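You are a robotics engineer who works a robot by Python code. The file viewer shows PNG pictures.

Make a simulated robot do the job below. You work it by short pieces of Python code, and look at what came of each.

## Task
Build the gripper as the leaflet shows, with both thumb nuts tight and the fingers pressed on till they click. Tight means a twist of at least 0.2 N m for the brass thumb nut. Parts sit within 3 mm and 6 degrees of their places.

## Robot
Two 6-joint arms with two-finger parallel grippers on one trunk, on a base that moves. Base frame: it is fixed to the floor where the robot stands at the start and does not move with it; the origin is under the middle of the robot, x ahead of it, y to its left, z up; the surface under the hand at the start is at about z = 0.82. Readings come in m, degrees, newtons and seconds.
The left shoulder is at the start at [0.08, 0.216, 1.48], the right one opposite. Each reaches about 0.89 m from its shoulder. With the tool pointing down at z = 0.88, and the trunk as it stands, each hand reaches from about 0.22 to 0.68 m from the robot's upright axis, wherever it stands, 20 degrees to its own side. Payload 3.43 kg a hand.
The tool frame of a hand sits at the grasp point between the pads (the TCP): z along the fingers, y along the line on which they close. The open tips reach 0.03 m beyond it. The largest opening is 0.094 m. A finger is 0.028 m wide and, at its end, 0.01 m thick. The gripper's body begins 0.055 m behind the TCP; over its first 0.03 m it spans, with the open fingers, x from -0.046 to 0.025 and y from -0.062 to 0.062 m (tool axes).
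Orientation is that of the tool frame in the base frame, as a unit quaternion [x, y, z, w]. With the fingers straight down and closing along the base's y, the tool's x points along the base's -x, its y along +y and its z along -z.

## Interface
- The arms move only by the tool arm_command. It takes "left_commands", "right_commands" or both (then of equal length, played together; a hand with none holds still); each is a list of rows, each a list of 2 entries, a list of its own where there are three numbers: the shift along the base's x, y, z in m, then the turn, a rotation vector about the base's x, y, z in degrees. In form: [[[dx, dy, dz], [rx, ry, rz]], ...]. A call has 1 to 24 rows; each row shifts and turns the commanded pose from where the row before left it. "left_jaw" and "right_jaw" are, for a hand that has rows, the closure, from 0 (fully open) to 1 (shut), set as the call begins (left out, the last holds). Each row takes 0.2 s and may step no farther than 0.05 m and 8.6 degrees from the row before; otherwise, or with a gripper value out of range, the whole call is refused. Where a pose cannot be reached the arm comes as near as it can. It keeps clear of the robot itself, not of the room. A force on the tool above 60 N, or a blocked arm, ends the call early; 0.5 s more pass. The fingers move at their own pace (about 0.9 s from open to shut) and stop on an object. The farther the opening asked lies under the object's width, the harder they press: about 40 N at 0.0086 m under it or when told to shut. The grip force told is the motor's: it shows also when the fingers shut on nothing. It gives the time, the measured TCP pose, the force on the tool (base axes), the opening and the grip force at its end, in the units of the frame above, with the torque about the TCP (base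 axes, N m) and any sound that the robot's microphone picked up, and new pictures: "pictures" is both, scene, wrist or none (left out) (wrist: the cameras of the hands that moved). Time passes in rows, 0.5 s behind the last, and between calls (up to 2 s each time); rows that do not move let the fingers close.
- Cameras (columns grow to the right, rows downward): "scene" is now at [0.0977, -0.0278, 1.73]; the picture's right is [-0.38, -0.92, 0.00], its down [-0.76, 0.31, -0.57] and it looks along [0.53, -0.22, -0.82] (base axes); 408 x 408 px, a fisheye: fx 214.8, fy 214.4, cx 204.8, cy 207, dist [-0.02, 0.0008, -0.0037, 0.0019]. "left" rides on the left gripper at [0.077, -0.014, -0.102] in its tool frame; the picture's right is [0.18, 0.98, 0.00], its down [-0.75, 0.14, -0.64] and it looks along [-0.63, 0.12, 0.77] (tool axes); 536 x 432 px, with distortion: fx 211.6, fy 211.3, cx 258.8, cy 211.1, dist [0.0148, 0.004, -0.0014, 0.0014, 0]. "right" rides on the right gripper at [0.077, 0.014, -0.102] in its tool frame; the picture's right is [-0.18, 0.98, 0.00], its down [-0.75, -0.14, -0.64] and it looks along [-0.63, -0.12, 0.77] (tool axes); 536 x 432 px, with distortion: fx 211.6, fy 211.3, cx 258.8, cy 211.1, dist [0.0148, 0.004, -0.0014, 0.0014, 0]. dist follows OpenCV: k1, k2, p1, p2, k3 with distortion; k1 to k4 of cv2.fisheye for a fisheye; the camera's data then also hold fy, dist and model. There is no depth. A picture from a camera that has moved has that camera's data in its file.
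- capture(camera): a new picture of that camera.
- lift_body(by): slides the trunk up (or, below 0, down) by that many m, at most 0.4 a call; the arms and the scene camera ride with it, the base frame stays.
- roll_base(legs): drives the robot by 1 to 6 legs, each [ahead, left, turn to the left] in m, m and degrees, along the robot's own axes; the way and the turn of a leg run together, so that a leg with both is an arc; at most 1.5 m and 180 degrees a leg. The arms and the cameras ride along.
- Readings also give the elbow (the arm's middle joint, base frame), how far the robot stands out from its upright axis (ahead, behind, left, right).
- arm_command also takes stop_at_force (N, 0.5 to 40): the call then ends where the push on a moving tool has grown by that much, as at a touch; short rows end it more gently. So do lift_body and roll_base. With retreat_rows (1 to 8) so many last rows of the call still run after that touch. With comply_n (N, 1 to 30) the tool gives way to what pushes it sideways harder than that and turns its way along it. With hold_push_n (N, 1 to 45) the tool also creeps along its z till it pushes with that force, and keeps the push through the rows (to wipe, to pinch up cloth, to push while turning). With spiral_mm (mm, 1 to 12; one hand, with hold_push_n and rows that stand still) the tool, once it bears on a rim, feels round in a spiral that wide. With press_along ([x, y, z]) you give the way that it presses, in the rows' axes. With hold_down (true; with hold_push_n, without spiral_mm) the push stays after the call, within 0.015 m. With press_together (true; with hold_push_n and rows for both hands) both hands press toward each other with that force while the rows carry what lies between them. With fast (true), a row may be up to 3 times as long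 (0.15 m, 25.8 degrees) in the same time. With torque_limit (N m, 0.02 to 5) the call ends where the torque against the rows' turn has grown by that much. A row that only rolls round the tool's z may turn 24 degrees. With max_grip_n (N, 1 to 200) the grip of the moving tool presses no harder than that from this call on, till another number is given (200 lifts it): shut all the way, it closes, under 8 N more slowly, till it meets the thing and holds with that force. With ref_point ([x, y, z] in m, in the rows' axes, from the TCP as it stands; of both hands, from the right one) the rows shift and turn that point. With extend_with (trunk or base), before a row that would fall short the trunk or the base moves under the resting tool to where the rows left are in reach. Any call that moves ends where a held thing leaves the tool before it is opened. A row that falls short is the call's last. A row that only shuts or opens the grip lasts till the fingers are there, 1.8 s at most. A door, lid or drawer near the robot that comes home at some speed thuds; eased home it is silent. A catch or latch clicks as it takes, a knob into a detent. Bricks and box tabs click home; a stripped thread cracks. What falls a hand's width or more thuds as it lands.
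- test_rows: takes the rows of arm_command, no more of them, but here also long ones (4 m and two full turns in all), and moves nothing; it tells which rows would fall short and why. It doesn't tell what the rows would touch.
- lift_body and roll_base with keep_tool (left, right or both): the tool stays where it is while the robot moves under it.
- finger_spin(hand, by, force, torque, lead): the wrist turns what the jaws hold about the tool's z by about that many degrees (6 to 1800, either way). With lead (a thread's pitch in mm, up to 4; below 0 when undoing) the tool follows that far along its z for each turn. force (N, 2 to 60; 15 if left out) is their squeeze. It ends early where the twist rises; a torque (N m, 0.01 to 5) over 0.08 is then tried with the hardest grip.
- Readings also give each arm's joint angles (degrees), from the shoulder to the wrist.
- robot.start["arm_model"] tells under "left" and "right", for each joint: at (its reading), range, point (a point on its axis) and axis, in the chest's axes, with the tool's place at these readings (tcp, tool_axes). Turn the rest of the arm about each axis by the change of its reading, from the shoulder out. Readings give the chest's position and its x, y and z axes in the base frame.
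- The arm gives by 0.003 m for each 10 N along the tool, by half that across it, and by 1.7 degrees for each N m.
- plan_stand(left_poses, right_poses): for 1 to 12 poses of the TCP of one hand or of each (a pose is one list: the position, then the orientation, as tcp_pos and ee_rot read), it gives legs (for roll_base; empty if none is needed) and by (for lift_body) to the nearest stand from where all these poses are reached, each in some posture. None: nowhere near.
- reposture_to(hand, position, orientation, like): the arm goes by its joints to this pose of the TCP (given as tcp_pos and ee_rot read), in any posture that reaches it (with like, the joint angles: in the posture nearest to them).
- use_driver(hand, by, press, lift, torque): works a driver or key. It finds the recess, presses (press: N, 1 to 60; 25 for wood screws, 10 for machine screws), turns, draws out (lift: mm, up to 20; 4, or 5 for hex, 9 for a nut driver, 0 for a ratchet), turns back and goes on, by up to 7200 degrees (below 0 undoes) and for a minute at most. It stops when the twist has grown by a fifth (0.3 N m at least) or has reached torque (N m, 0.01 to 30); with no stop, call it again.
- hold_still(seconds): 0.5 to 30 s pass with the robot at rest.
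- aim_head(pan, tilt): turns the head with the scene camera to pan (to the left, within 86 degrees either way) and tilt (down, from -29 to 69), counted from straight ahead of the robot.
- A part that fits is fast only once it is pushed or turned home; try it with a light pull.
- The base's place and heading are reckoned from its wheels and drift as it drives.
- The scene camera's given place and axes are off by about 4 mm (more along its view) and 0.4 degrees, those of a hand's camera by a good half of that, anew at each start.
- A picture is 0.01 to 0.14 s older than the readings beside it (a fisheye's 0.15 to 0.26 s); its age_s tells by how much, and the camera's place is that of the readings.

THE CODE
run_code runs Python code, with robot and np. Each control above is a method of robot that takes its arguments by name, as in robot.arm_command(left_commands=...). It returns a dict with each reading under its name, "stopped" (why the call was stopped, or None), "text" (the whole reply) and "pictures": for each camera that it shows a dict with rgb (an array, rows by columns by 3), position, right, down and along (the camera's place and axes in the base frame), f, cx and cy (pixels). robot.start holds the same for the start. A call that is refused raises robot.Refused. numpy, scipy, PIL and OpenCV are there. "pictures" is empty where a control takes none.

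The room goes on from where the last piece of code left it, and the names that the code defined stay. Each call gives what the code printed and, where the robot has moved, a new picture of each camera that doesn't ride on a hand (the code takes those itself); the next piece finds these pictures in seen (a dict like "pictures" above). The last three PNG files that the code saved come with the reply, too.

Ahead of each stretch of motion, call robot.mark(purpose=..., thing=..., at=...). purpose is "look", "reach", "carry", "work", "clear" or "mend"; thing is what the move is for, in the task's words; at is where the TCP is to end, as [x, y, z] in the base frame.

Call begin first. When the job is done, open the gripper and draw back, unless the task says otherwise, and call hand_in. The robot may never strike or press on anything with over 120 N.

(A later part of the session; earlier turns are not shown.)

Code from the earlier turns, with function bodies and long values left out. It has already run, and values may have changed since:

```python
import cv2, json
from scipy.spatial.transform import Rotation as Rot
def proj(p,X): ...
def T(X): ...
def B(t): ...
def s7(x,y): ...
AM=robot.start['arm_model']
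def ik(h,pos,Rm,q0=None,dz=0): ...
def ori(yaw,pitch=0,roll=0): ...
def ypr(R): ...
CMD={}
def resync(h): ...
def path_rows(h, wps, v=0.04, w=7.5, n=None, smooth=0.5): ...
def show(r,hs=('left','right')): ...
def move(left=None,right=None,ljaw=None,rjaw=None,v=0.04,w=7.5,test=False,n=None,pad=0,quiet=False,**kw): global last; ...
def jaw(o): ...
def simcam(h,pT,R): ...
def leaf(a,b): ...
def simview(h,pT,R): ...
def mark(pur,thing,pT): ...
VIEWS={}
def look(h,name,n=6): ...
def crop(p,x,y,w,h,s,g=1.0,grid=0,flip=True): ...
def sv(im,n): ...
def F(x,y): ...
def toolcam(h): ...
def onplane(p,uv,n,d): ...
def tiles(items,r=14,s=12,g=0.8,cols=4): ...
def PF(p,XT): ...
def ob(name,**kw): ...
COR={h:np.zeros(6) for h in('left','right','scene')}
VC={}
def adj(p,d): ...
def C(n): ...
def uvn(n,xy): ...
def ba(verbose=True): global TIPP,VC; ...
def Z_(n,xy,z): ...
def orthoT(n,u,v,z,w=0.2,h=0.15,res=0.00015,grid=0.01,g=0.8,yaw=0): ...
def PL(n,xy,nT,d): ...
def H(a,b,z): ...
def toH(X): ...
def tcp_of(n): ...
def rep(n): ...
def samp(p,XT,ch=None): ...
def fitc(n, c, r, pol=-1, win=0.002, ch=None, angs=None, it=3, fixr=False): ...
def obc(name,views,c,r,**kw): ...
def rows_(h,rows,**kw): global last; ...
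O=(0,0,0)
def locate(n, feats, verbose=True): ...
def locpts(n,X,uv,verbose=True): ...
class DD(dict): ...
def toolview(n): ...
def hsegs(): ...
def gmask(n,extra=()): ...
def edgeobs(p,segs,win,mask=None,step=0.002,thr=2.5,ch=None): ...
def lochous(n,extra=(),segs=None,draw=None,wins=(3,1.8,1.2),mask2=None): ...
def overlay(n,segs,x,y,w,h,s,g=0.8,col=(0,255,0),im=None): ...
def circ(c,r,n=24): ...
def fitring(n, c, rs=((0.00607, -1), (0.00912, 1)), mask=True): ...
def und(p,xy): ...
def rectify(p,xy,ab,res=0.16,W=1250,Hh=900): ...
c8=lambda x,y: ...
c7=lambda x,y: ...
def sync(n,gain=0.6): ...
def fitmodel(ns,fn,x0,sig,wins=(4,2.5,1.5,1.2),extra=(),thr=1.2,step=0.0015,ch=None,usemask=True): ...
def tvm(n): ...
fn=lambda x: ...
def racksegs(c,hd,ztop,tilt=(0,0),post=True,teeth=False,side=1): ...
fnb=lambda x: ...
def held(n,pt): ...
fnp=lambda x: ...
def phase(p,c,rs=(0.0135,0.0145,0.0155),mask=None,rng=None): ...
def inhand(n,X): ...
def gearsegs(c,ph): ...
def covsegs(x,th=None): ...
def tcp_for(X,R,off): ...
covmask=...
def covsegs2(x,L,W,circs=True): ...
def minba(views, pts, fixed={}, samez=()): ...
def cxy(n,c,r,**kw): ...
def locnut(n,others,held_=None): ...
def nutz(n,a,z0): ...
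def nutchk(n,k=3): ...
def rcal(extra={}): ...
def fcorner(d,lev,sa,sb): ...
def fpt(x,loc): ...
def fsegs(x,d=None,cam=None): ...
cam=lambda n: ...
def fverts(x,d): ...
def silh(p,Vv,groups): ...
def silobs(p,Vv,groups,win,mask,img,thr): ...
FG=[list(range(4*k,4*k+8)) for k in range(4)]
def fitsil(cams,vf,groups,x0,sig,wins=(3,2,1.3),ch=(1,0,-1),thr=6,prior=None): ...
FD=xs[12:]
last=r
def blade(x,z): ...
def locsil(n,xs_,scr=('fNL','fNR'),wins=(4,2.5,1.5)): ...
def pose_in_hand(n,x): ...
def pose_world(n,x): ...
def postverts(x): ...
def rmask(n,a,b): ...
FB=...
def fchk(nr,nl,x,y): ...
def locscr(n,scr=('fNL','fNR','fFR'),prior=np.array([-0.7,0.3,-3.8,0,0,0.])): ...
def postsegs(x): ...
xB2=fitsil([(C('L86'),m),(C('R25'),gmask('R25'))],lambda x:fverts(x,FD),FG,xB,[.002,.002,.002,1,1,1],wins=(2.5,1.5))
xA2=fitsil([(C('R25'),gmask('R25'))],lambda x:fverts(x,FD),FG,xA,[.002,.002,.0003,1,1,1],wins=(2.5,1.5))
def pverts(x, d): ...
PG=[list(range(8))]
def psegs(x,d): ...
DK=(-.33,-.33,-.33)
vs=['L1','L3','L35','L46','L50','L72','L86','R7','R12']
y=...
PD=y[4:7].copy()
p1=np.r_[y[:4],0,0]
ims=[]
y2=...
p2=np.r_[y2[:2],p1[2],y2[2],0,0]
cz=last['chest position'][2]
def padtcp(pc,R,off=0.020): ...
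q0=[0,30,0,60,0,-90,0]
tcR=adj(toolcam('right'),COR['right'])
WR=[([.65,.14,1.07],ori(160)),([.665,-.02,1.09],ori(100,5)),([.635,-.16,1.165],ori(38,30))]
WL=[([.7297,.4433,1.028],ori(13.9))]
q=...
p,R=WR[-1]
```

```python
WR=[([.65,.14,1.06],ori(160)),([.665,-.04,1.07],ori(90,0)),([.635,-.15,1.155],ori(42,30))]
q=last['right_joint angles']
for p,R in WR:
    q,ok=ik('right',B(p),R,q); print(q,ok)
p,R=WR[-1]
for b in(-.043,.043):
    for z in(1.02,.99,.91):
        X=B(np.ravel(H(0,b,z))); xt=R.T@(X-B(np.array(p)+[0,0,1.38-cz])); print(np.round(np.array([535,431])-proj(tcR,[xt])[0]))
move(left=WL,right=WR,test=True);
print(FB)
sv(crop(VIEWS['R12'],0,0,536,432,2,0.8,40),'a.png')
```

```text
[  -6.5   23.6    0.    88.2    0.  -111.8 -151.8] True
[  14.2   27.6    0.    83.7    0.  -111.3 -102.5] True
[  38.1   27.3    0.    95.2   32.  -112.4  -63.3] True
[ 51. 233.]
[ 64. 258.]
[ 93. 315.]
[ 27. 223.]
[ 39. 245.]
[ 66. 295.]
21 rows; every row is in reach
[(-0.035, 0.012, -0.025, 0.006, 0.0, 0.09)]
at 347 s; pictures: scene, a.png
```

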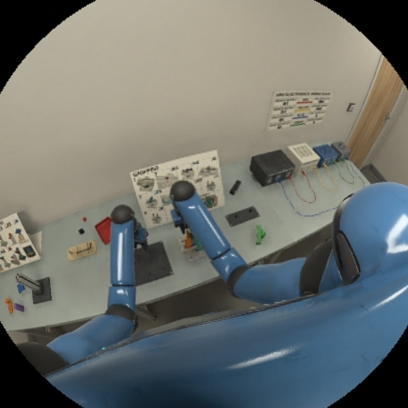

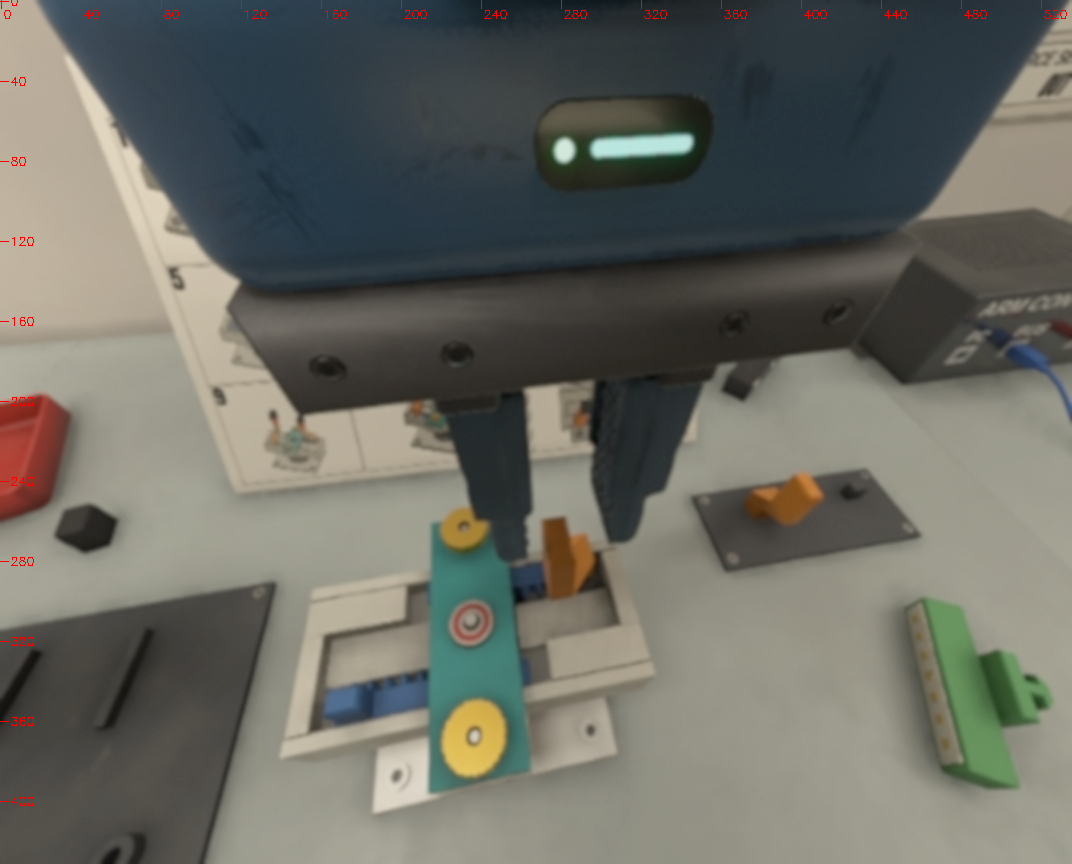

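```python
mark('reach','first rubber pad',(.7297,.4433,.858))
r=move(left=WL,right=WR,ljaw=jaw(0.038))
def trunk(z):
    global last
    z0=last['chest position'][2]; r=robot.lift_body(by=float(z-z0)); last=r; dz=r['chest position'][2]-z0
    for h in CMD: CMD[h]=(CMD[h][0]+[0,0,dz],CMD[h][1])
    show(r); return r
if not r['stopped']:
    r=trunk(1.38)
look('left','L87',4); look('right','R26',4)
sv(np.hstack([overlay('L87',psegs(p1,PD),0,0,536,432,1.6),crop(VIEWS['R26'],0,0,536,432,1.6)]),'a.png')
```

```text
left T [0.7275 0.4437 1.0269] cmd [0.7297 0.4433 1.028 ] ypr [13.99  0.19 -0.31] F [ 0.6 -0.3  0. ] M [0.02 0.02 0.  ] open 0.0384 grip 0.1 q [-7.4, 39.0, 0.0, 56.1, 0.3, -94.9, 19.8]
right T [ 0.633  -0.1497  1.1542] cmd [ 0.635 -0.15   1.155] ypr [42.13 30.16  0.02] F [ 0.  -0.5 -0.2] M [ 0.01 -0.02  0.01] open 0.0258 grip 0.1 q [38.4, 27.0, 0.0, 95.4, 32.1, -112.4, -63.6]
t 352.2 stopped None chest z 1.4982 {"left joints allow a turn about the tool's z of": [190.0, -150.0], "right joints allow a turn about the tool's z of": [230.0, -100.0]}
left T [0.7275 0.4446 0.9099] cmd [0.7297 0.4433 0.9112] ypr [13.99  0.19 -0.31] F [ 0.3  0.5 -0.3] M [ 0.01  0.02 -0.03] open 0.0384 grip 0.1 q [-7.4, 39.0, 0.0, 56.1, 0.3, -94.9, 19.8]
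right T [ 0.633  -0.1507  1.0359] cmd [ 0.635  -0.15    1.0382] ypr [42.04 30.02 -0.07] F [0.3 0.6 0.1] M [0.   0.04 0.02] open 0.0258 grip 0.1 q [38.4, 27.1, 0.0, 95.5, 32.1, -112.6, -63.6]
t 354.1 stopped None chest z 1.3814 {}
at 354 s; pictures: scene, a.png
```

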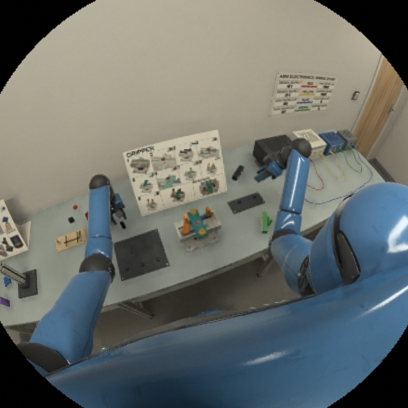

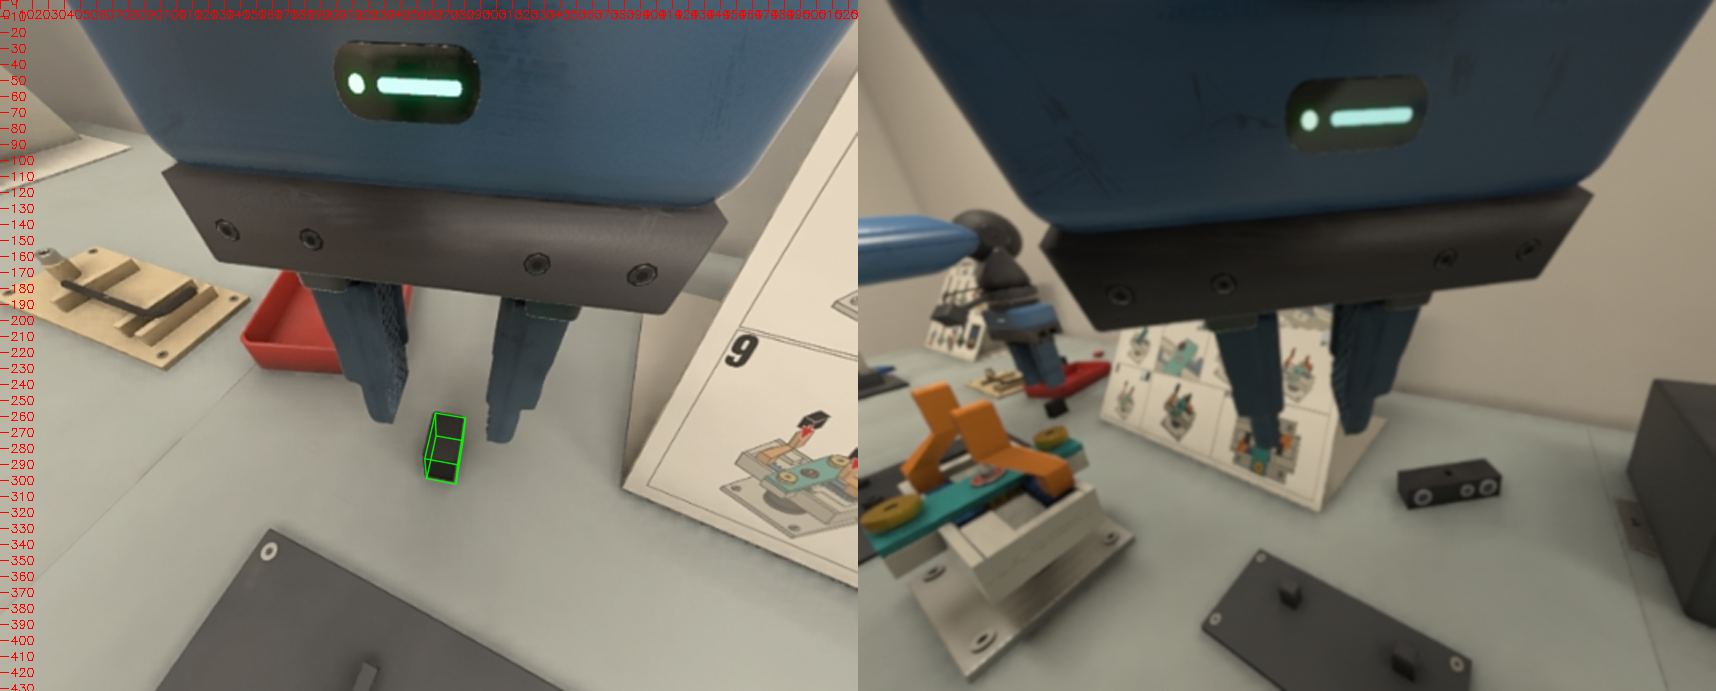

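```python
t,R=tcp_of('L87'); print(t,ypr(R))
y=fitsil(['L87'],lambda y:pverts([*y[:4],0,0],PD),PG,p1[:4],[.004,.004,.0015,4],wins=(3,2,1.5),ch=DK,thr=8)
pw=np.r_[y,0,0]; print('in hand',pose_in_hand('L87',pw)*[1e3,1e3,1e3,1,1,1])
sv(np.hstack([overlay('L87',psegs(pw,PD),240,240,80,80,9,0.5),crop(VIEWS['L87'],440,240,96,96,7.5,0.8)]),'a.png')
```

```text
[0.7288 0.4439 0.9092] [14.0957  0.1194 -0.2833]
sil [ 0.73    0.4447  0.8206 13.2033] n 97 med 0.18 
  sd [0.0004 0.0002 0.0009 0.5937]
in hand [  1.2138   0.855  -88.5724  -0.8918   0.1237   0.2814]
at 354 s; pictures: a.png
```

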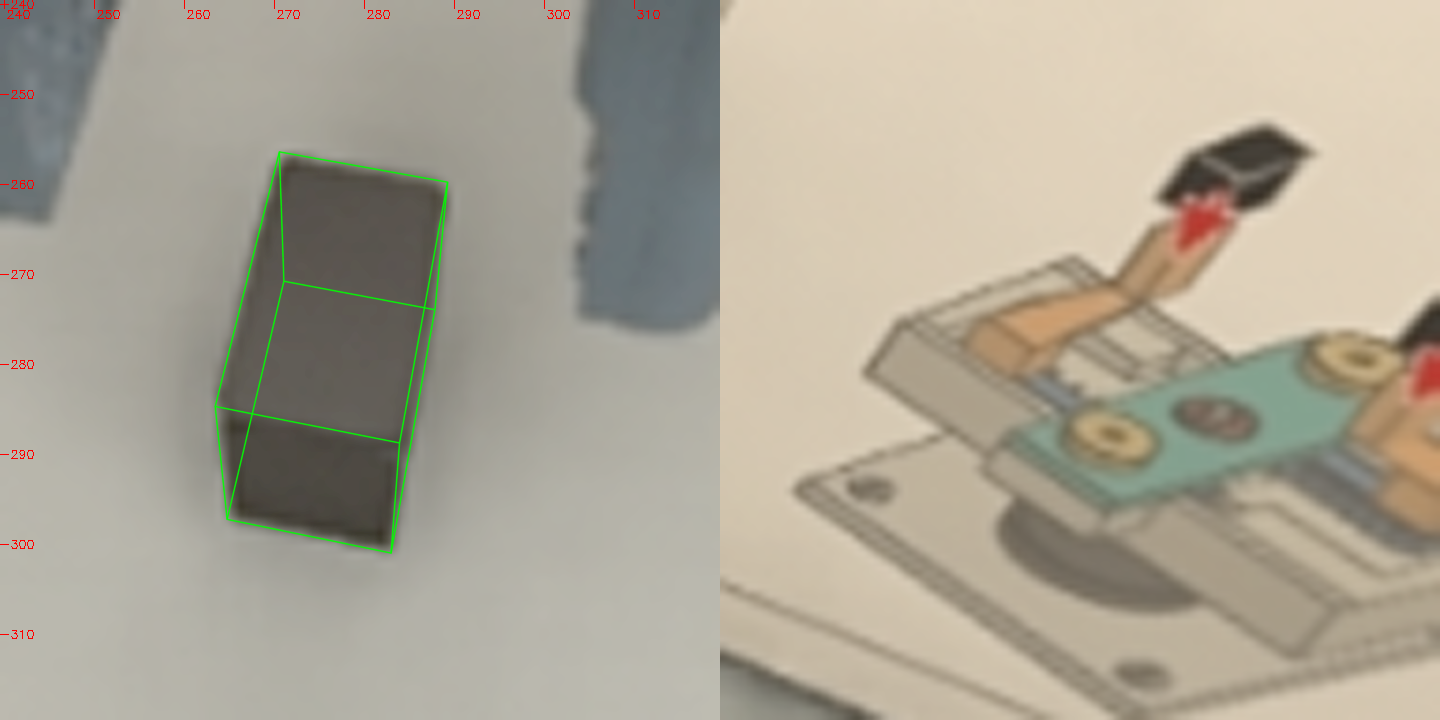

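```python
r=move(left=[([.7300,.4441,.860],ori(13.4))],v=0.022)
look('left','L88',4); t,R=tcp_of('L88'); print(t,ypr(R))
y=fitsil(['L88'],lambda y:pverts([*y[:4],0,0],PD),PG,pw[:4],[.004,.004,.001,2],wins=(3,2,1.5),ch=DK,thr=8)
pw=np.r_[y,0,0]; ph0=pose_in_hand('L88',pw); print('in hand',ph0*[1e3,1e3,1e3,1,1,1])
sv(overlay('L88',psegs(pw,PD),220,190,120,100,8,0.5),'a.png')
```

```text
left T [0.7304 0.4451 0.8569] cmd [0.73   0.4441 0.86  ] ypr [13.65  0.05 -0.22] F [-0.1 -0.2  0.2] M [-0.02 -0.03  0.02] open 0.0384 grip 0.1 q [-7.3, 40.8, 0.0, 43.6, 0.3, -84.3, 19.2]
t 355.5 stopped None chest z 1.3814 {"left joints allow a turn about the tool's z of": [190.0, -150.0]}
[0.7294 0.4447 0.8571] [13.6366  0.0586 -0.2254]
sil [ 0.7298  0.4437  0.8204 13.1116] n 112 med 0.18 
  sd [0.0003 0.0001 0.0005 0.4271]
in hand [  0.1889  -0.9528 -36.6847  -0.5248   0.0606   0.2248]
at 356 s; pictures: scene, a.png
```

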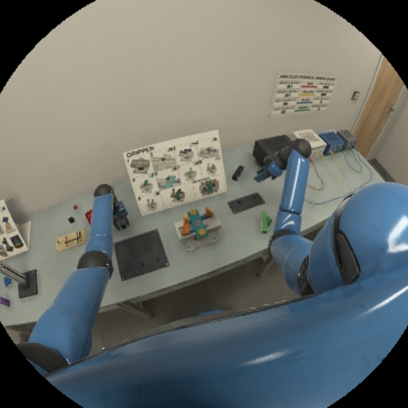

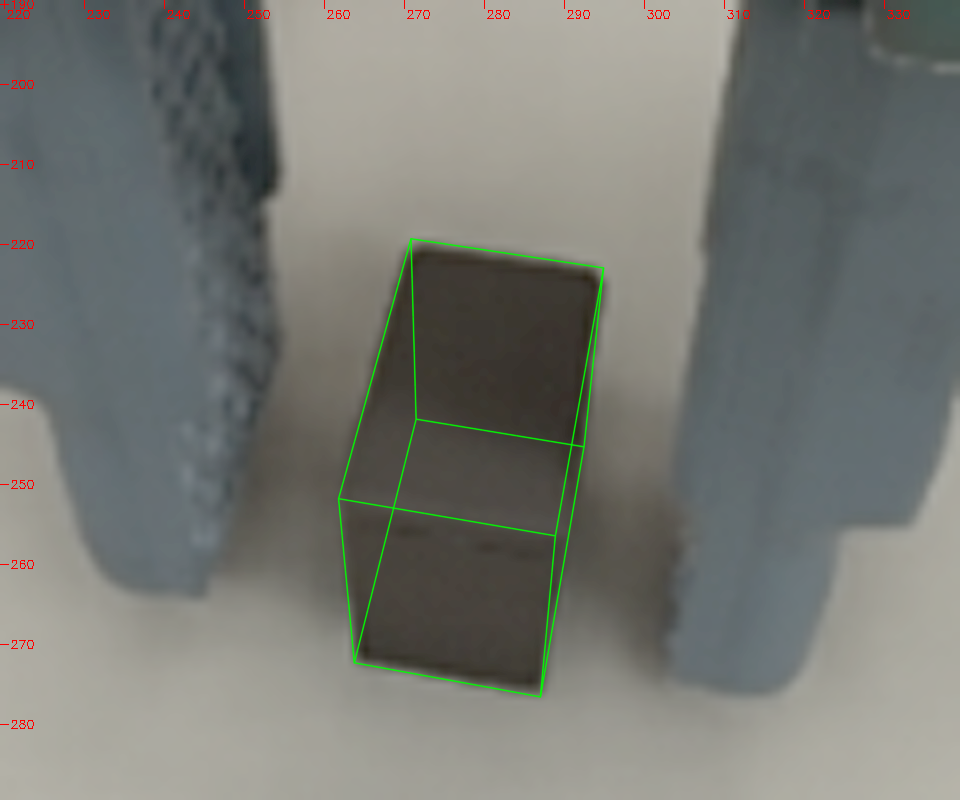

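```python
r=rows_('left',[(O,O)],left_jaw=1.0,max_grip_n=30)
look('left','L89',4)
ph=ph0.copy(); ph[1]=0; ph[3]=0; ph[5]=0
sv(overlay(toolview('L89'),psegs(ph,PD),220,190,120,100,8,0.5),'a.png')
bA=np.ravel(H(0,-.043,.993))
WP=[([.728,.440,.92],ori(13)),([.70,.30,1.02],ori(8)),([.655,.17,1.042],ori(3)),([bA[0]+.0005,bA[1],1.042],ori(2))]
q=last['left_joint angles']
for p,R in WP:
    q,ok=ik('left',B(p),R,q); print(q,ok)
move(left=WP,test=True);
```

```text
left T [0.7297 0.4451 0.8566] cmd [0.73   0.4441 0.86  ] ypr [13.4   0.22 -0.42] F [-1.2  0.2 -0.2] M [-0.01 -0.01  0.  ] open 0.0159 grip 30.7 q [-7.2, 40.5, 0.0, 44.0, 0.4, -84.1, 19.0]
t 357.2 stopped None chest z 1.3814 {'left_mean force': [0.06, 0.06, 0.07], 'right_mean force': [-0.07, -0.05, -0.11], "left joints allow a turn about the tool's z of": [190.0, -150.0]}
[ -7.8  39.2   0.   57.6   0.  -96.8  19.1] True
[ -22.    42.8    0.    69.     0.  -111.9   28.3] True
[ -35.2   47.5    0.    64.2    0.  -111.7   36.5] True
[ -45.2   45.3    0.    68.5    0.  -113.8   45.5] True
13 rows; every row is in reach
at 357 s; pictures: scene, a.png
```

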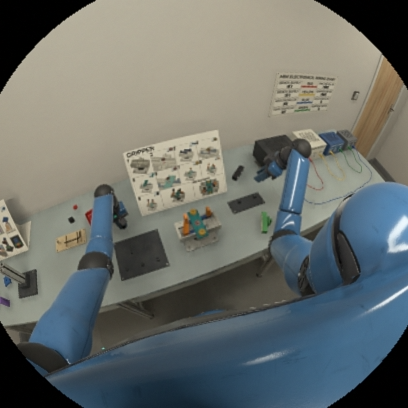

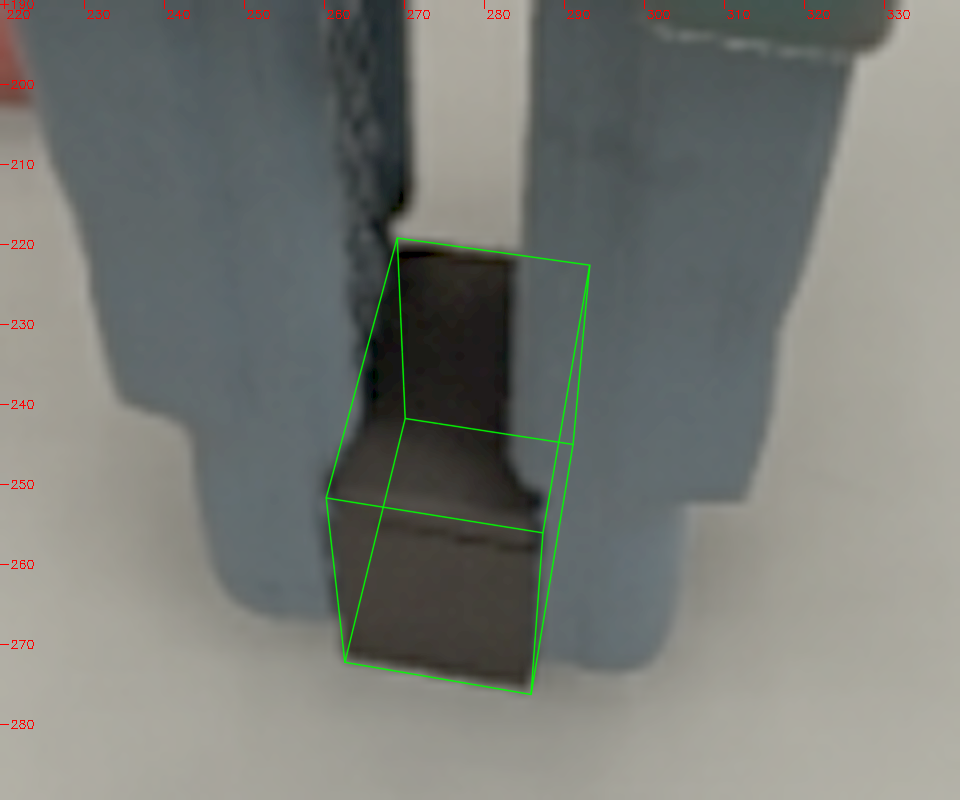

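```python
def fmask(n,xs,k=5):
    m=np.zeros((432,536),np.uint8)
    for x in xs:
        Vv=fverts(x,FD)
        for g_ in FG: cv2.fillConvexPoly(m,cv2.convexHull(proj(C(n),B(Vv[g_])).astype(np.int32)),1)
    return cv2.dilate(m,np.ones((k,k),np.uint8))
VC['R26']=np.zeros(6); lochous('R26',mask2=covmask('R26')|fmask('R26',[xA2,xB2]),wins=(3,2,1.5))
xA3=fitsil(['R25',(C('R26'),gmask('R26')|fmask('R26',[xB2],3))],lambda x:fverts(x,FD),FG,xA2,[.002,.002,.001,1,1,1],wins=(2.5,1.5))
xB3=fitsil(['R25','L86',(C('R26'),gmask('R26')|fmask('R26',[xA3],3))],lambda x:fverts(x,FD),FG,xB2,[.002,.002,.001,1,1,1],wins=(2.5,1.5))
for x in(xA3,xB3): print(toH(x[:3])*1e3,x[3:],'blade',toH(blade(x,83))*1e3)
sv(overlay('R26',hsegs()+fsegs(xA3,cam=cam('R26'))+fsegs(xB3,cam=cam('R26')),0,220,180,180,6),'a.png')
```

```text
R26 edges 183 med res 0.27 vc [ 0.78  0.   -0.27  0.01  0.01  0.02]
R26 tcp from cam [ 0.6311 -0.1484  1.037 ] err [-3.9269  1.6481 -1.1734] ypr [42.2  30.05 -0.06]
sil [ 0.605   0.084   0.9104  2.8147  0.5165 -0.0912] n 419 med 0.39 
  sd [0.0001 0.0001 0.0001 0.36   0.1483 0.1529]
sil [   0.5543    0.1932    0.91   -178.6929    0.6374    0.3923] n 514 med 0.31 
  sd [0.0001 0.0002 0.0001 0.3278 0.137  0.2129]
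[[ 24.1335 -55.6001 910.4155]] [ 2.8147  0.5165 -0.0912] blade [[  0.3144 -43.145  993.6104]]
[[-23.6262  54.9519 909.9609]] [-178.6929    0.6374    0.3923] blade [[ -0.3174  42.5756 993.312 ]]
at 357 s; pictures: a.png
```

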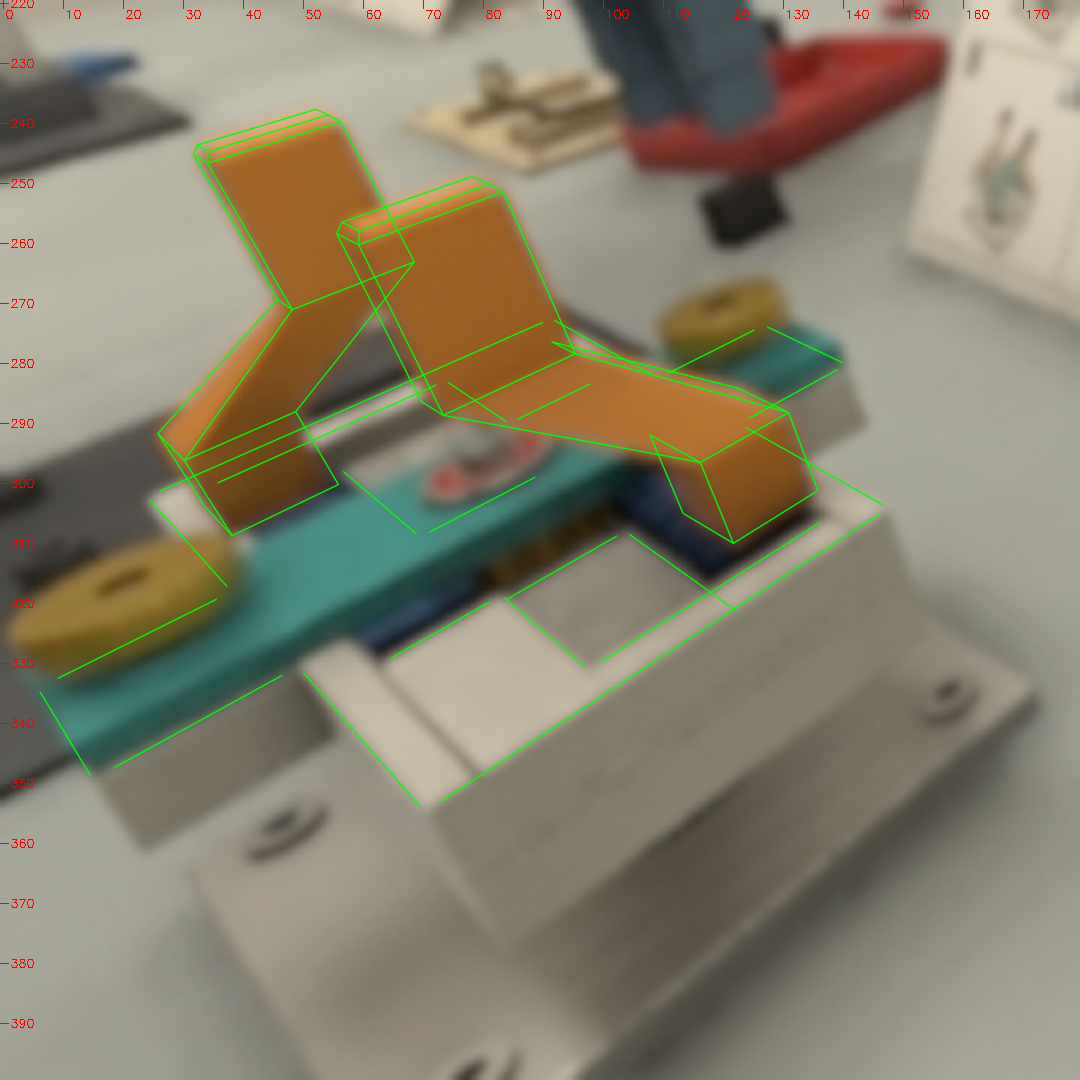

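```python
bA=np.ravel(blade(xA3,83))
WP[-1]=([bA[0]+.0005,bA[1],1.042],ori(2.3))
mark('carry','first rubber pad',(bA[0],bA[1],1.006))
r=move(left=WP)
look('left','L90',4); look('right','R27',4)
sv(np.hstack([crop(VIEWS['L90'],130,190,240,240,4,0.7),crop(VIEWS['R27'],0,180,160,160,6,0.7)]),'a.png')
```

```text
left T [0.5828 0.0968 1.0391] cmd [0.5813 0.0958 1.042 ] ypr [ 2.55  0.44 -0.22] F [-0.2 -0.1 -0.6] M [0.04 0.05 0.02] open 0.0159 grip 31.1 q [-45.2, 45.1, 0.0, 68.6, -0.2, -113.3, 45.9]
t 360.2 stopped None chest z 1.3814 {"left joints allow a turn about the tool's z of": [210.0, -120.0]}
at 360 s; pictures: scene, a.png
```

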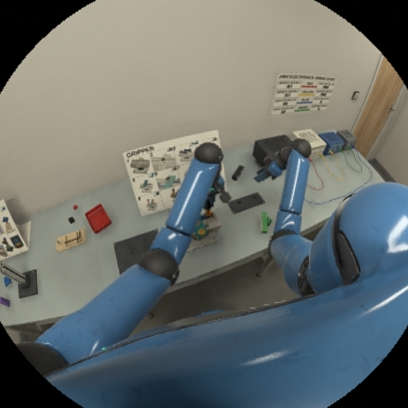

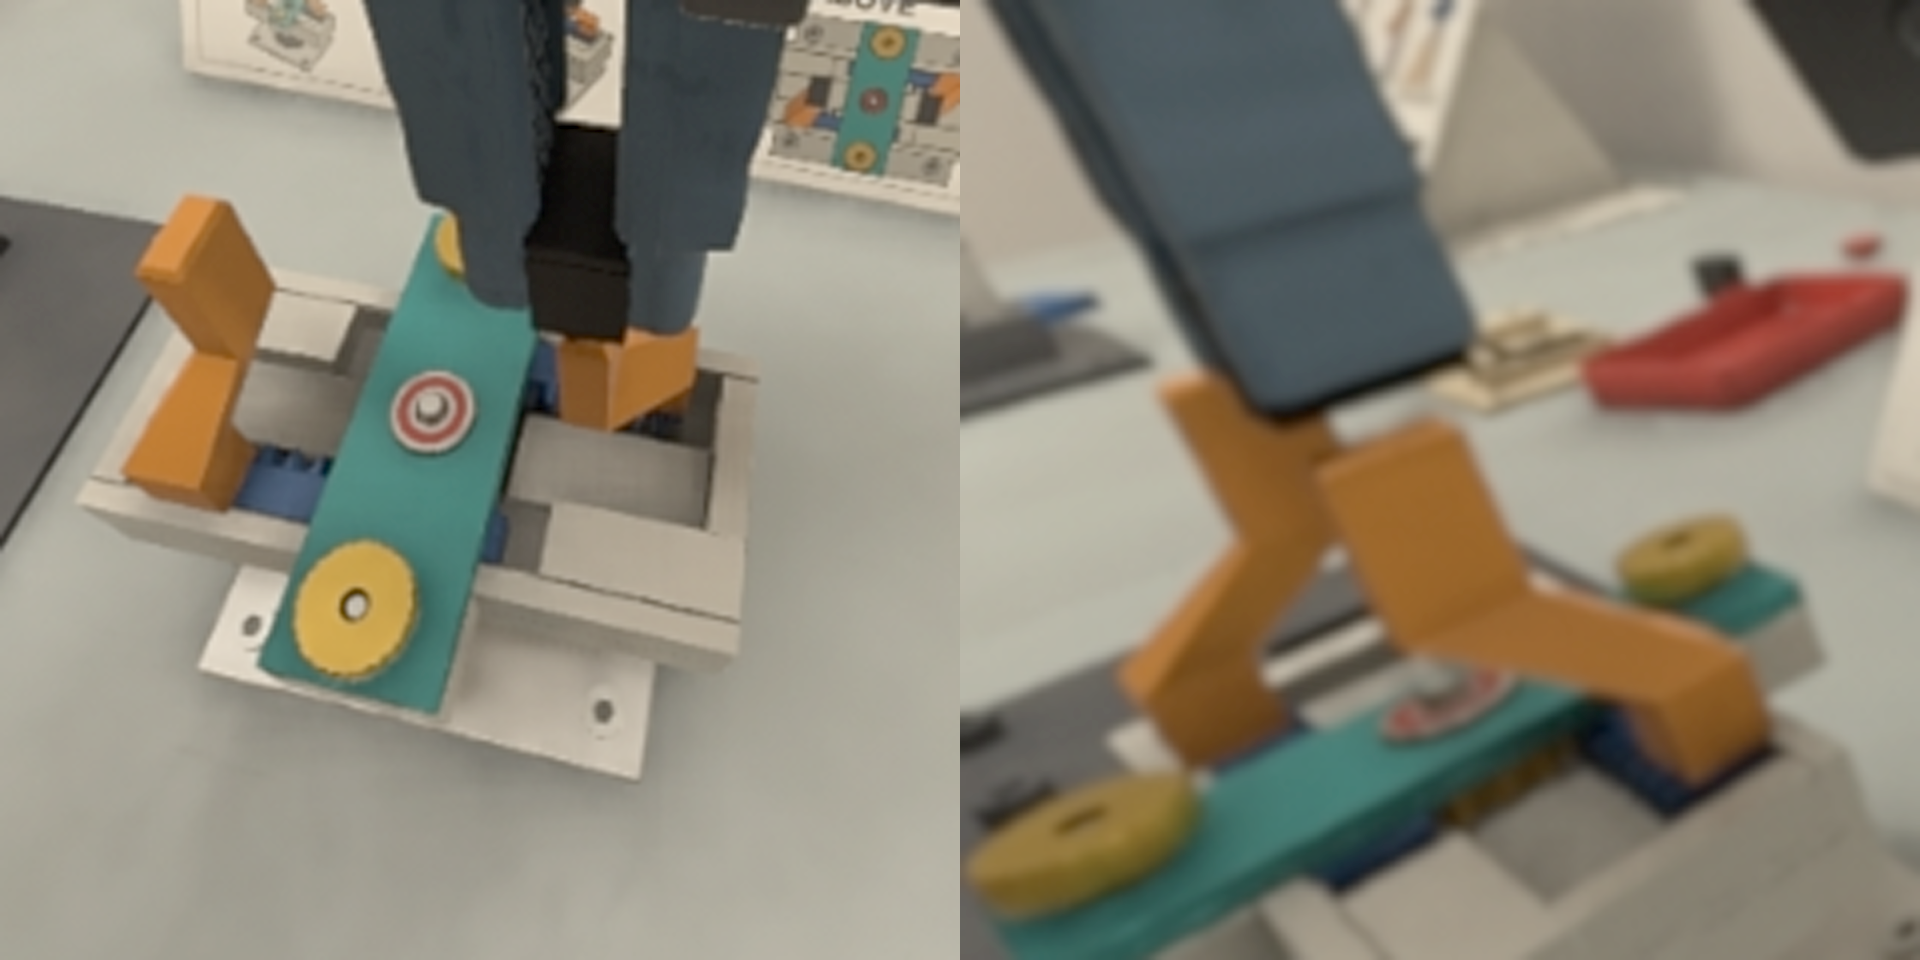

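```python
PB=[(-.015,.015,-.010,.010,0,.039)]
def locL(n,prev=None,extra=PB):
    VC[n]=VC[prev].copy() if prev else np.zeros(6)
    lochous(n,extra,mask2=covmask(n)|fmask(n,[xA3,xB3]),wins=(3,2,1.3))
locL('L90')
def same(n,ref):
    VIEWS[n].update({k:VIEWS[ref][k] for k in('position','right','down','along')}); VC[n]=VC[ref].copy()
same('R27','R26')
xA4=fitsil(['R25',(C('R26'),gmask('R26')|fmask('R26',[xB3],3)),(C('L90'),gmask('L90',PB))],lambda x:fverts(x,FD),FG,xA3,[.002,.002,.001,1,1,1],wins=(2.5,1.5))
xA5=fitsil([(C('L90'),gmask('L90',PB))],lambda x:fverts(x,FD),FG,xA3,[.001,.002,.0002,.3,.3,.3],wins=(2.5,1.5))
xB4=fitsil(['R25','L86','L90',(C('R26'),gmask('R26')|fmask('R26',[xA3],3))],lambda x:fverts(x,FD),FG,xB3,[.002,.002,.001,1,1,1],wins=(2.5,1.5))
for x in(xA4,xA5,xB4): print(toH(x[:3])*1e3,x[3:],'blade',toH(blade(x,83))*1e3)
pw=pose_world('L90',ph); print('pad',toH(pw[:3])*1e3,pw[3:])
sv(np.hstack([overlay('L90',psegs(pw,PD)+fsegs(xA4,cam=cam('L90')),240,215,90,90,10,0.6),overlay('R27',psegs(pw,PD)+fsegs(xA4,cam=cam('R27')),20,205,90,90,10,0.6)]),'a.png')
```

```text
L90 edges 209 med res 0.19 vc [ 0.14 -0.88 -1.14  0.04  0.02 -0.01]
L90 tcp from cam [0.5811 0.0967 1.0409] err [-0.2758  0.9636 -1.0952] ypr [ 2.43  0.41 -0.18]
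sil [0.605  0.084  0.9105 2.2231 0.5343 0.0067] n 481 med 0.38 
  sd [0.0001 0.0001 0.0001 0.3486 0.1454 0.1507]
sil [ 0.6054  0.0841  0.9104  2.6696  0.5763 -0.2481] n 60 med 0.28 
  sd [0.0003 0.0003 0.0002 0.2808 0.2439 0.2491]
sil [   0.5543    0.1933    0.9102 -178.6622    0.6779    0.6982] n 725 med 0.31 
  sd [0.0001 0.0001 0.0001 0.3021 0.1113 0.1585]
[[ 24.1499 -55.5845 910.5349]] [2.2231 0.5343 0.0067] blade [[  0.4884 -43.0255 993.7592]]
[[ 24.5649 -55.4288 910.4378]] [ 2.6696  0.5763 -0.2481] blade [[  0.8591 -42.6845 993.6213]]
[[-23.6579  55.0449 910.2111]] [-178.6622    0.6779    0.6982] blade [[ -0.4009  43.1251 993.6431]]
pad [[   1.0143  -42.2964 1004.2224]] [ 2.4299 -0.3466 -0.1801]
at 360 s; pictures: a.png
```

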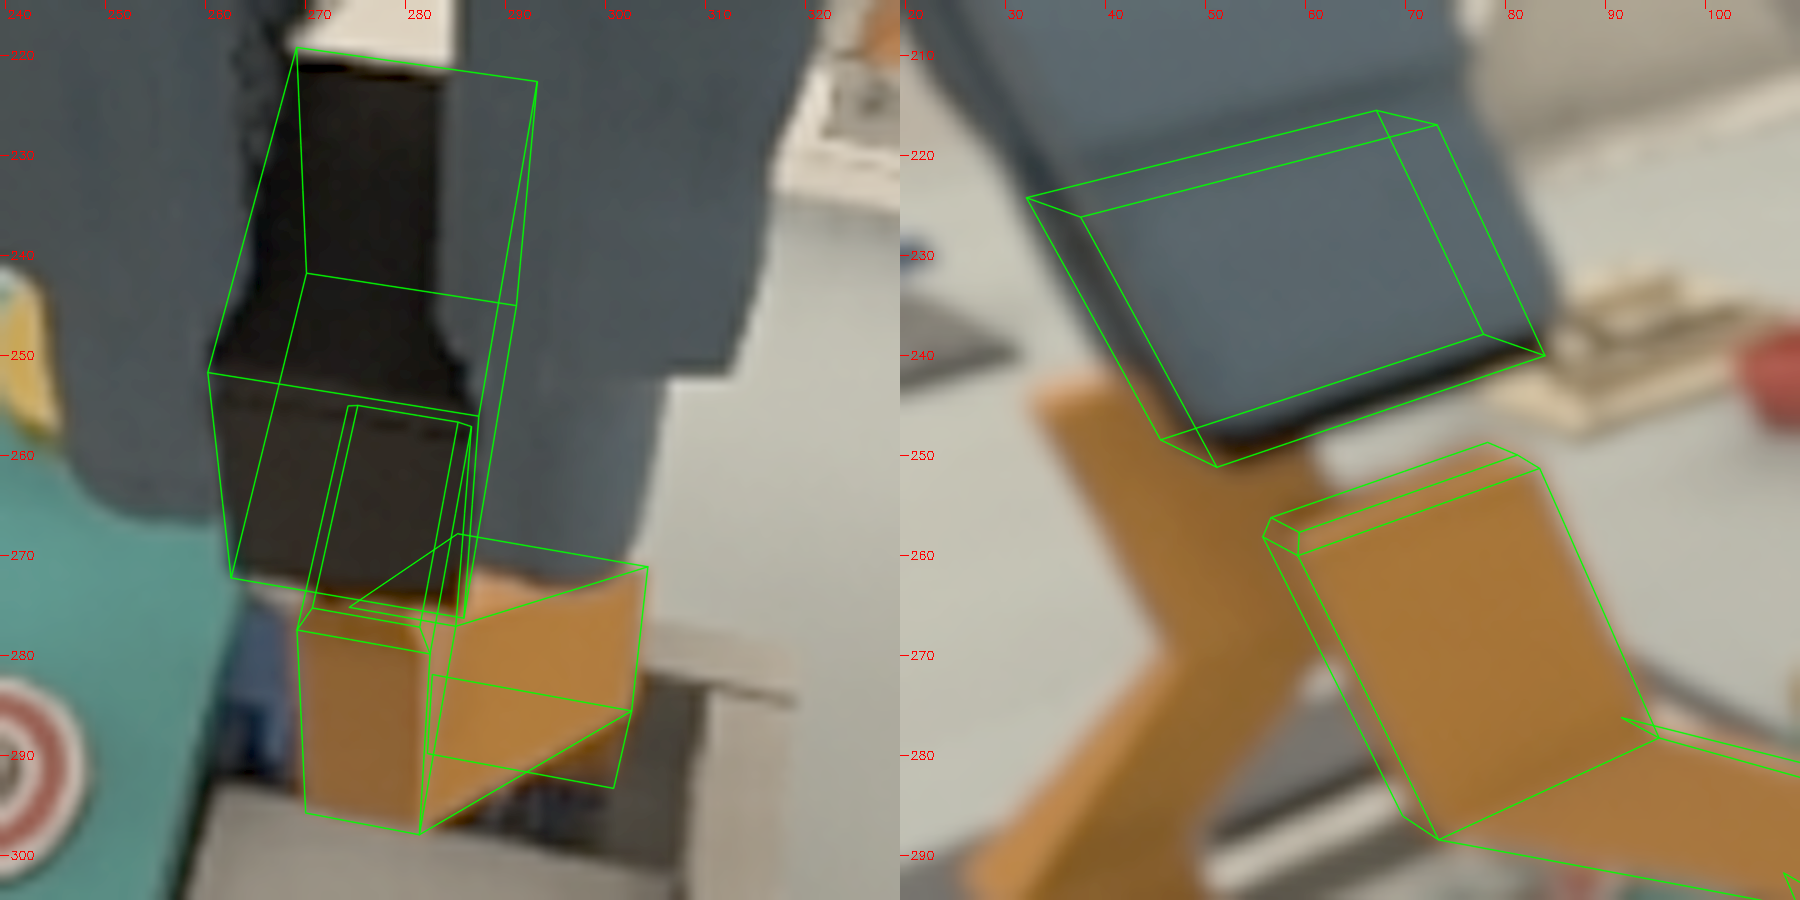

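```python
def pchk(nl,nr,xf,ph,box=(240,215,20,215),ref='R26',extra=PB):
    prev=[k for k in VIEWS if k[0]=='L'][-1]
    look('left',nl,4); locL(nl,prev,extra); look('right',nr,4); same(nr,ref)
    pw=pose_world(nl,ph); print('pad',toH(pw[:3])*1e3,pw[3:],'blade',toH(blade(xf,83))*1e3)
    sv(np.hstack([overlay(nl,psegs(pw,PD)+fsegs(xf,cam=cam(nl)),box[0],box[1],90,90,9,0.6),overlay(nr,psegs(pw,PD)+fsegs(xf,cam=cam(nr)),box[2],box[3],90,90,9,0.6)]),'a.png')
    return pw
r=rows_('left',[((-0.0002,-0.00025,-0.003),O)]*2+[((0,0,-0.0015),O)])
pw=pchk('L91','R28',xA4,ph)
```

```text
left T [0.5802 0.0976 1.0326] cmd [0.5809 0.0953 1.0345] ypr [ 2.55  0.33 -0.25] F [-0.3 -0.1 -0.4] M [-0.01  0.02  0.  ] open 0.0159 grip 31.1 q [-45.4, 44.4, 0.0, 68.5, -0.2, -112.5, 46.1]
t 361.0 stopped None chest z 1.3814 {"left joints allow a turn about the tool's z of": [210.0, -120.0]}
L91 edges 212 med res 0.19 vc [ 0.44 -0.85 -1.26  0.04  0.04 -0.01]
L91 tcp from cam [0.5791 0.0964 1.0328] err [-1.8041  1.1181 -1.7048] ypr [ 2.43  0.39 -0.14]
pad [[ -0.9392 -42.5667 996.1118]] [ 2.4301 -0.3244 -0.1432] blade [[  0.4884 -43.0255 993.7592]]
at 361 s; pictures: scene, a.png
```

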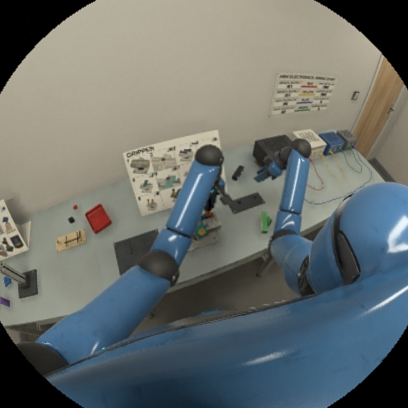

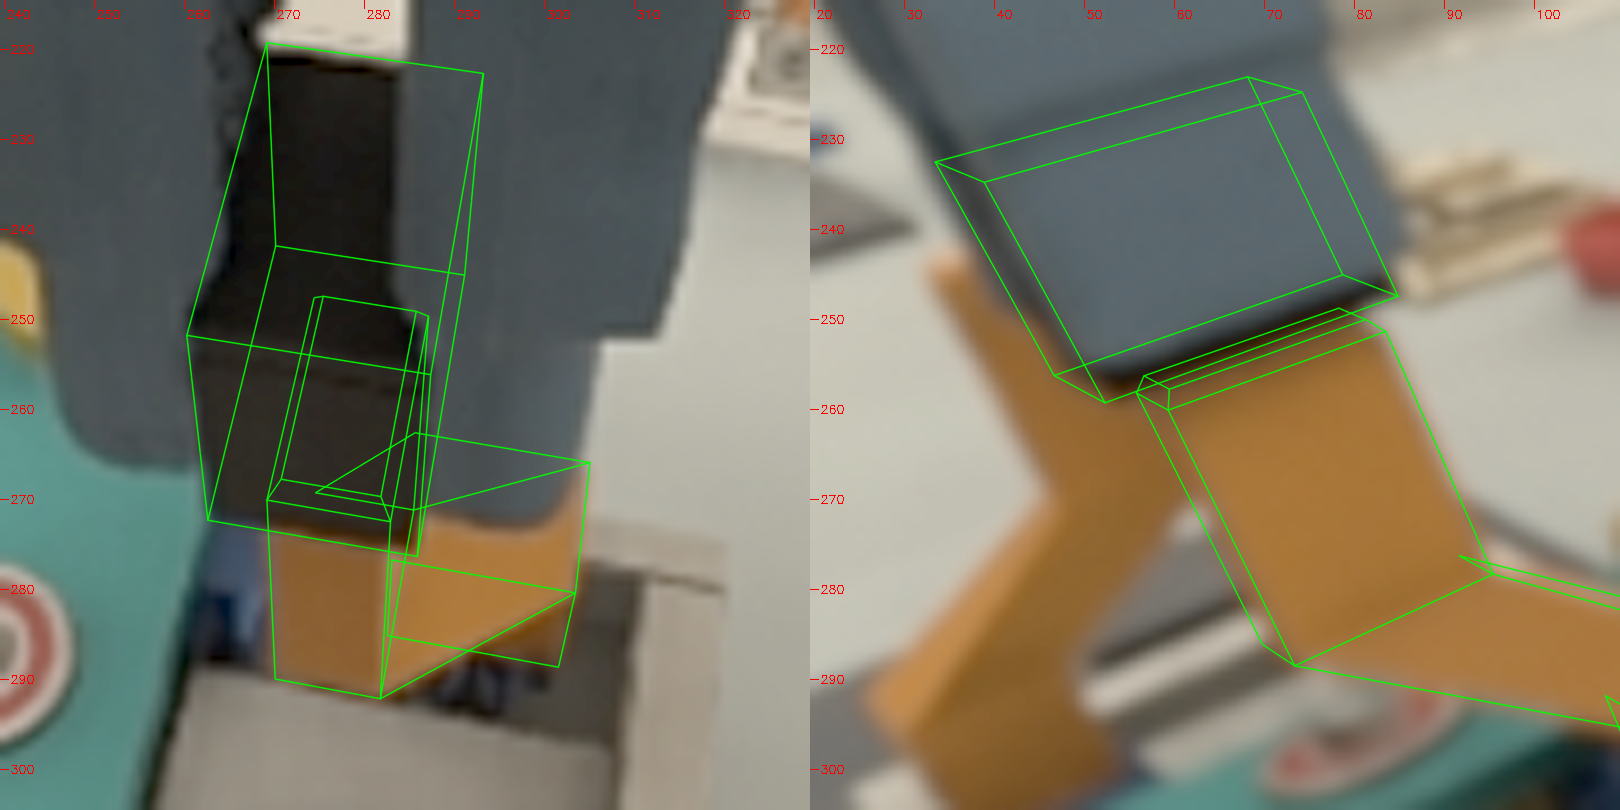

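```python
mark('work','first rubber pad',(bA[0],bA[1],1.006))
r=rows_('left',[((0.0004,-0.0001,-0.0007),O)]*2+[((0,0,-0.001),O)]*5+[((0,0,-0.002),O)]*7+[((0,0,-0.001),O)]*10,stop_at_force=5)
pw=pchk('L92','R29',xA4,ph)
```

```text
left T [0.5797 0.0962 1.0068] cmd [0.5797 0.0952 1.0075] ypr [ 2.55  0.33 -0.25] F [-0.3  0.3  1.5] M [ 0.03 -0.01  0.05] open 0.0159 grip 30.3 q [-45.5, 43.3, 0.0, 66.0, -0.2, -108.8, 46.2]
t 365.9 stopped stopped in row 22 (left hand): the force on the tool changed by as much as was asked; the commanded pose now lies on the row's line, as far along as the tool got chest z 1.3814 {"left joints allow a turn about the tool's z of": [210.0, -120.0], 'stopped in row 22 (left hand)': "the force on the tool changed by as much as was asked; the commanded pose now lies on the row's line, as far along as the tool got"}
L92 edges 194 med res 0.17 vc [ 0.69 -0.88 -0.51  0.03  0.02 -0.  ]
L92 tcp from cam [0.579  0.0952 1.0064] err [-0.7392  0.0141 -1.0773] ypr [ 2.46  0.51 -0.24]
pad [[ -1.041  -43.819  969.7585]] [ 2.4615 -0.447  -0.2397] blade [[  0.4884 -43.0255 993.7592]]
at 366 s; pictures: scene, a.png
```

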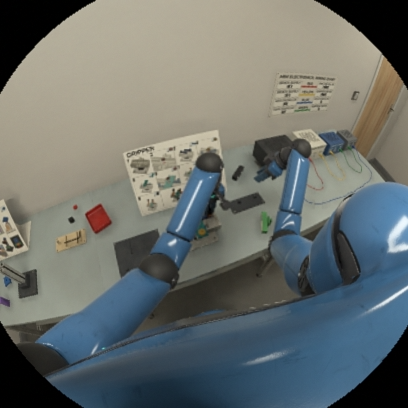

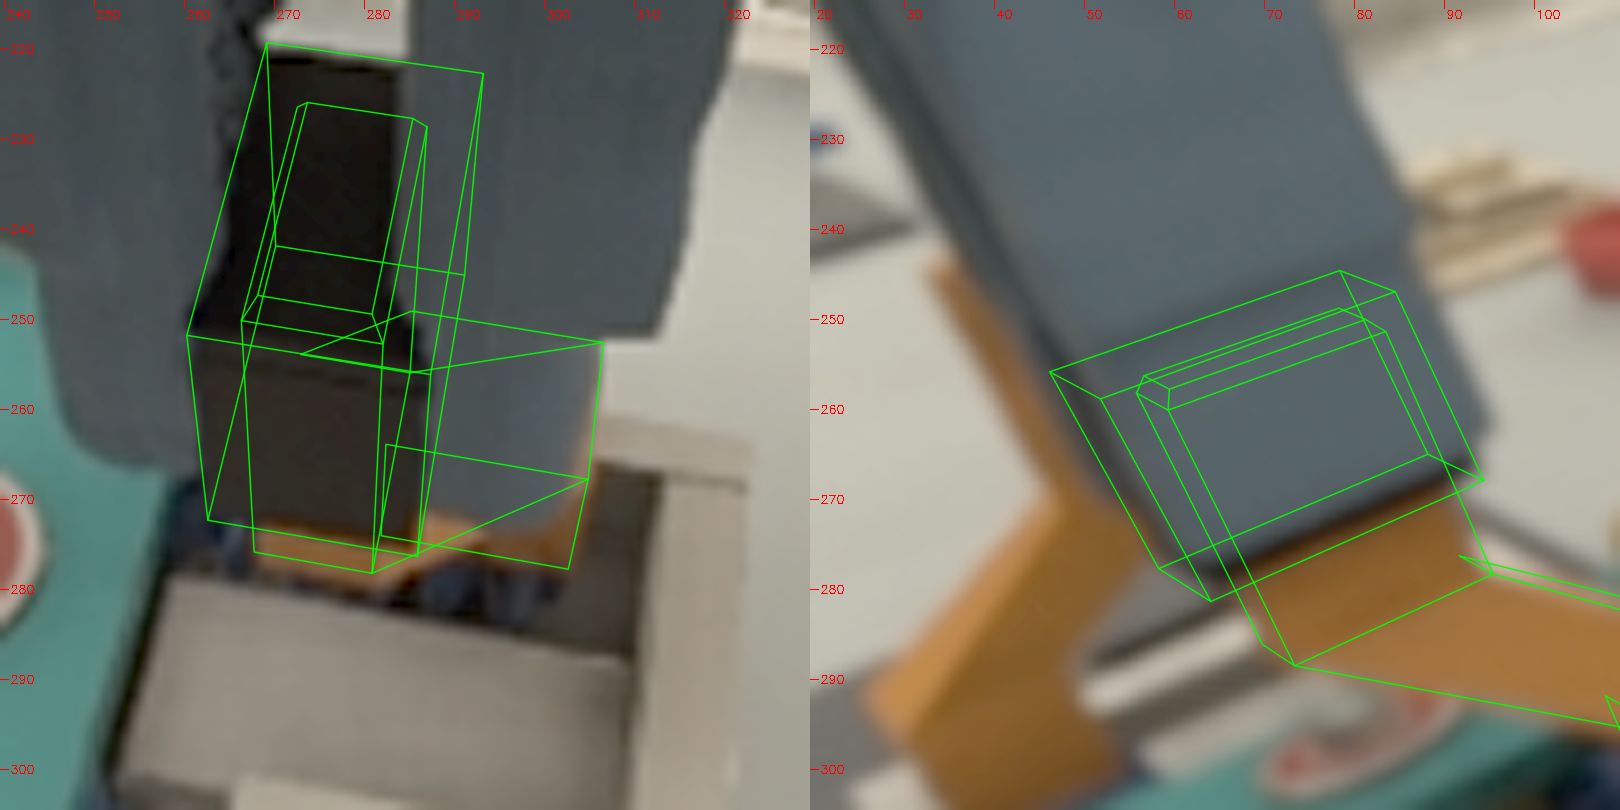

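```python
r=rows_('left',[((0,0,-0.0008),O)]*5+[(O,O)]*2)
pw=pchk('L93','R30',xA4,ph)
```

```text
left T [0.5797 0.0961 1.0067] cmd [0.5797 0.0952 1.0035] ypr [ 2.55  0.47 -0.32] F [-0.9  1.1  6.8] M [ 0.01  0.02 -0.02] open 0.0159 grip 30.7 q [-45.4, 43.4, 0.0, 65.6, -0.2, -108.5, 46.1]
t 367.4 stopped None chest z 1.3813 {'left_mean force': [-0.12, 1.33, 7.13], 'right_mean force': [-0.08, -0.13, 0.17], "left joints allow a turn about the tool's z of": [210.0, -120.0]}
L93 edges 194 med res 0.19 vc [ 0.73 -0.79 -0.71  0.03  0.02  0.  ]
L93 tcp from cam [0.579  0.0952 1.0065] err [-0.7409 -0.0113  3.0114] ypr [ 2.46  0.58 -0.31]
pad [[ -0.9939 -43.8851 969.8482]] [ 2.4579 -0.5222 -0.3068] blade [[  0.4884 -43.0255 993.7592]]
at 367 s; pictures: scene, a.png
```

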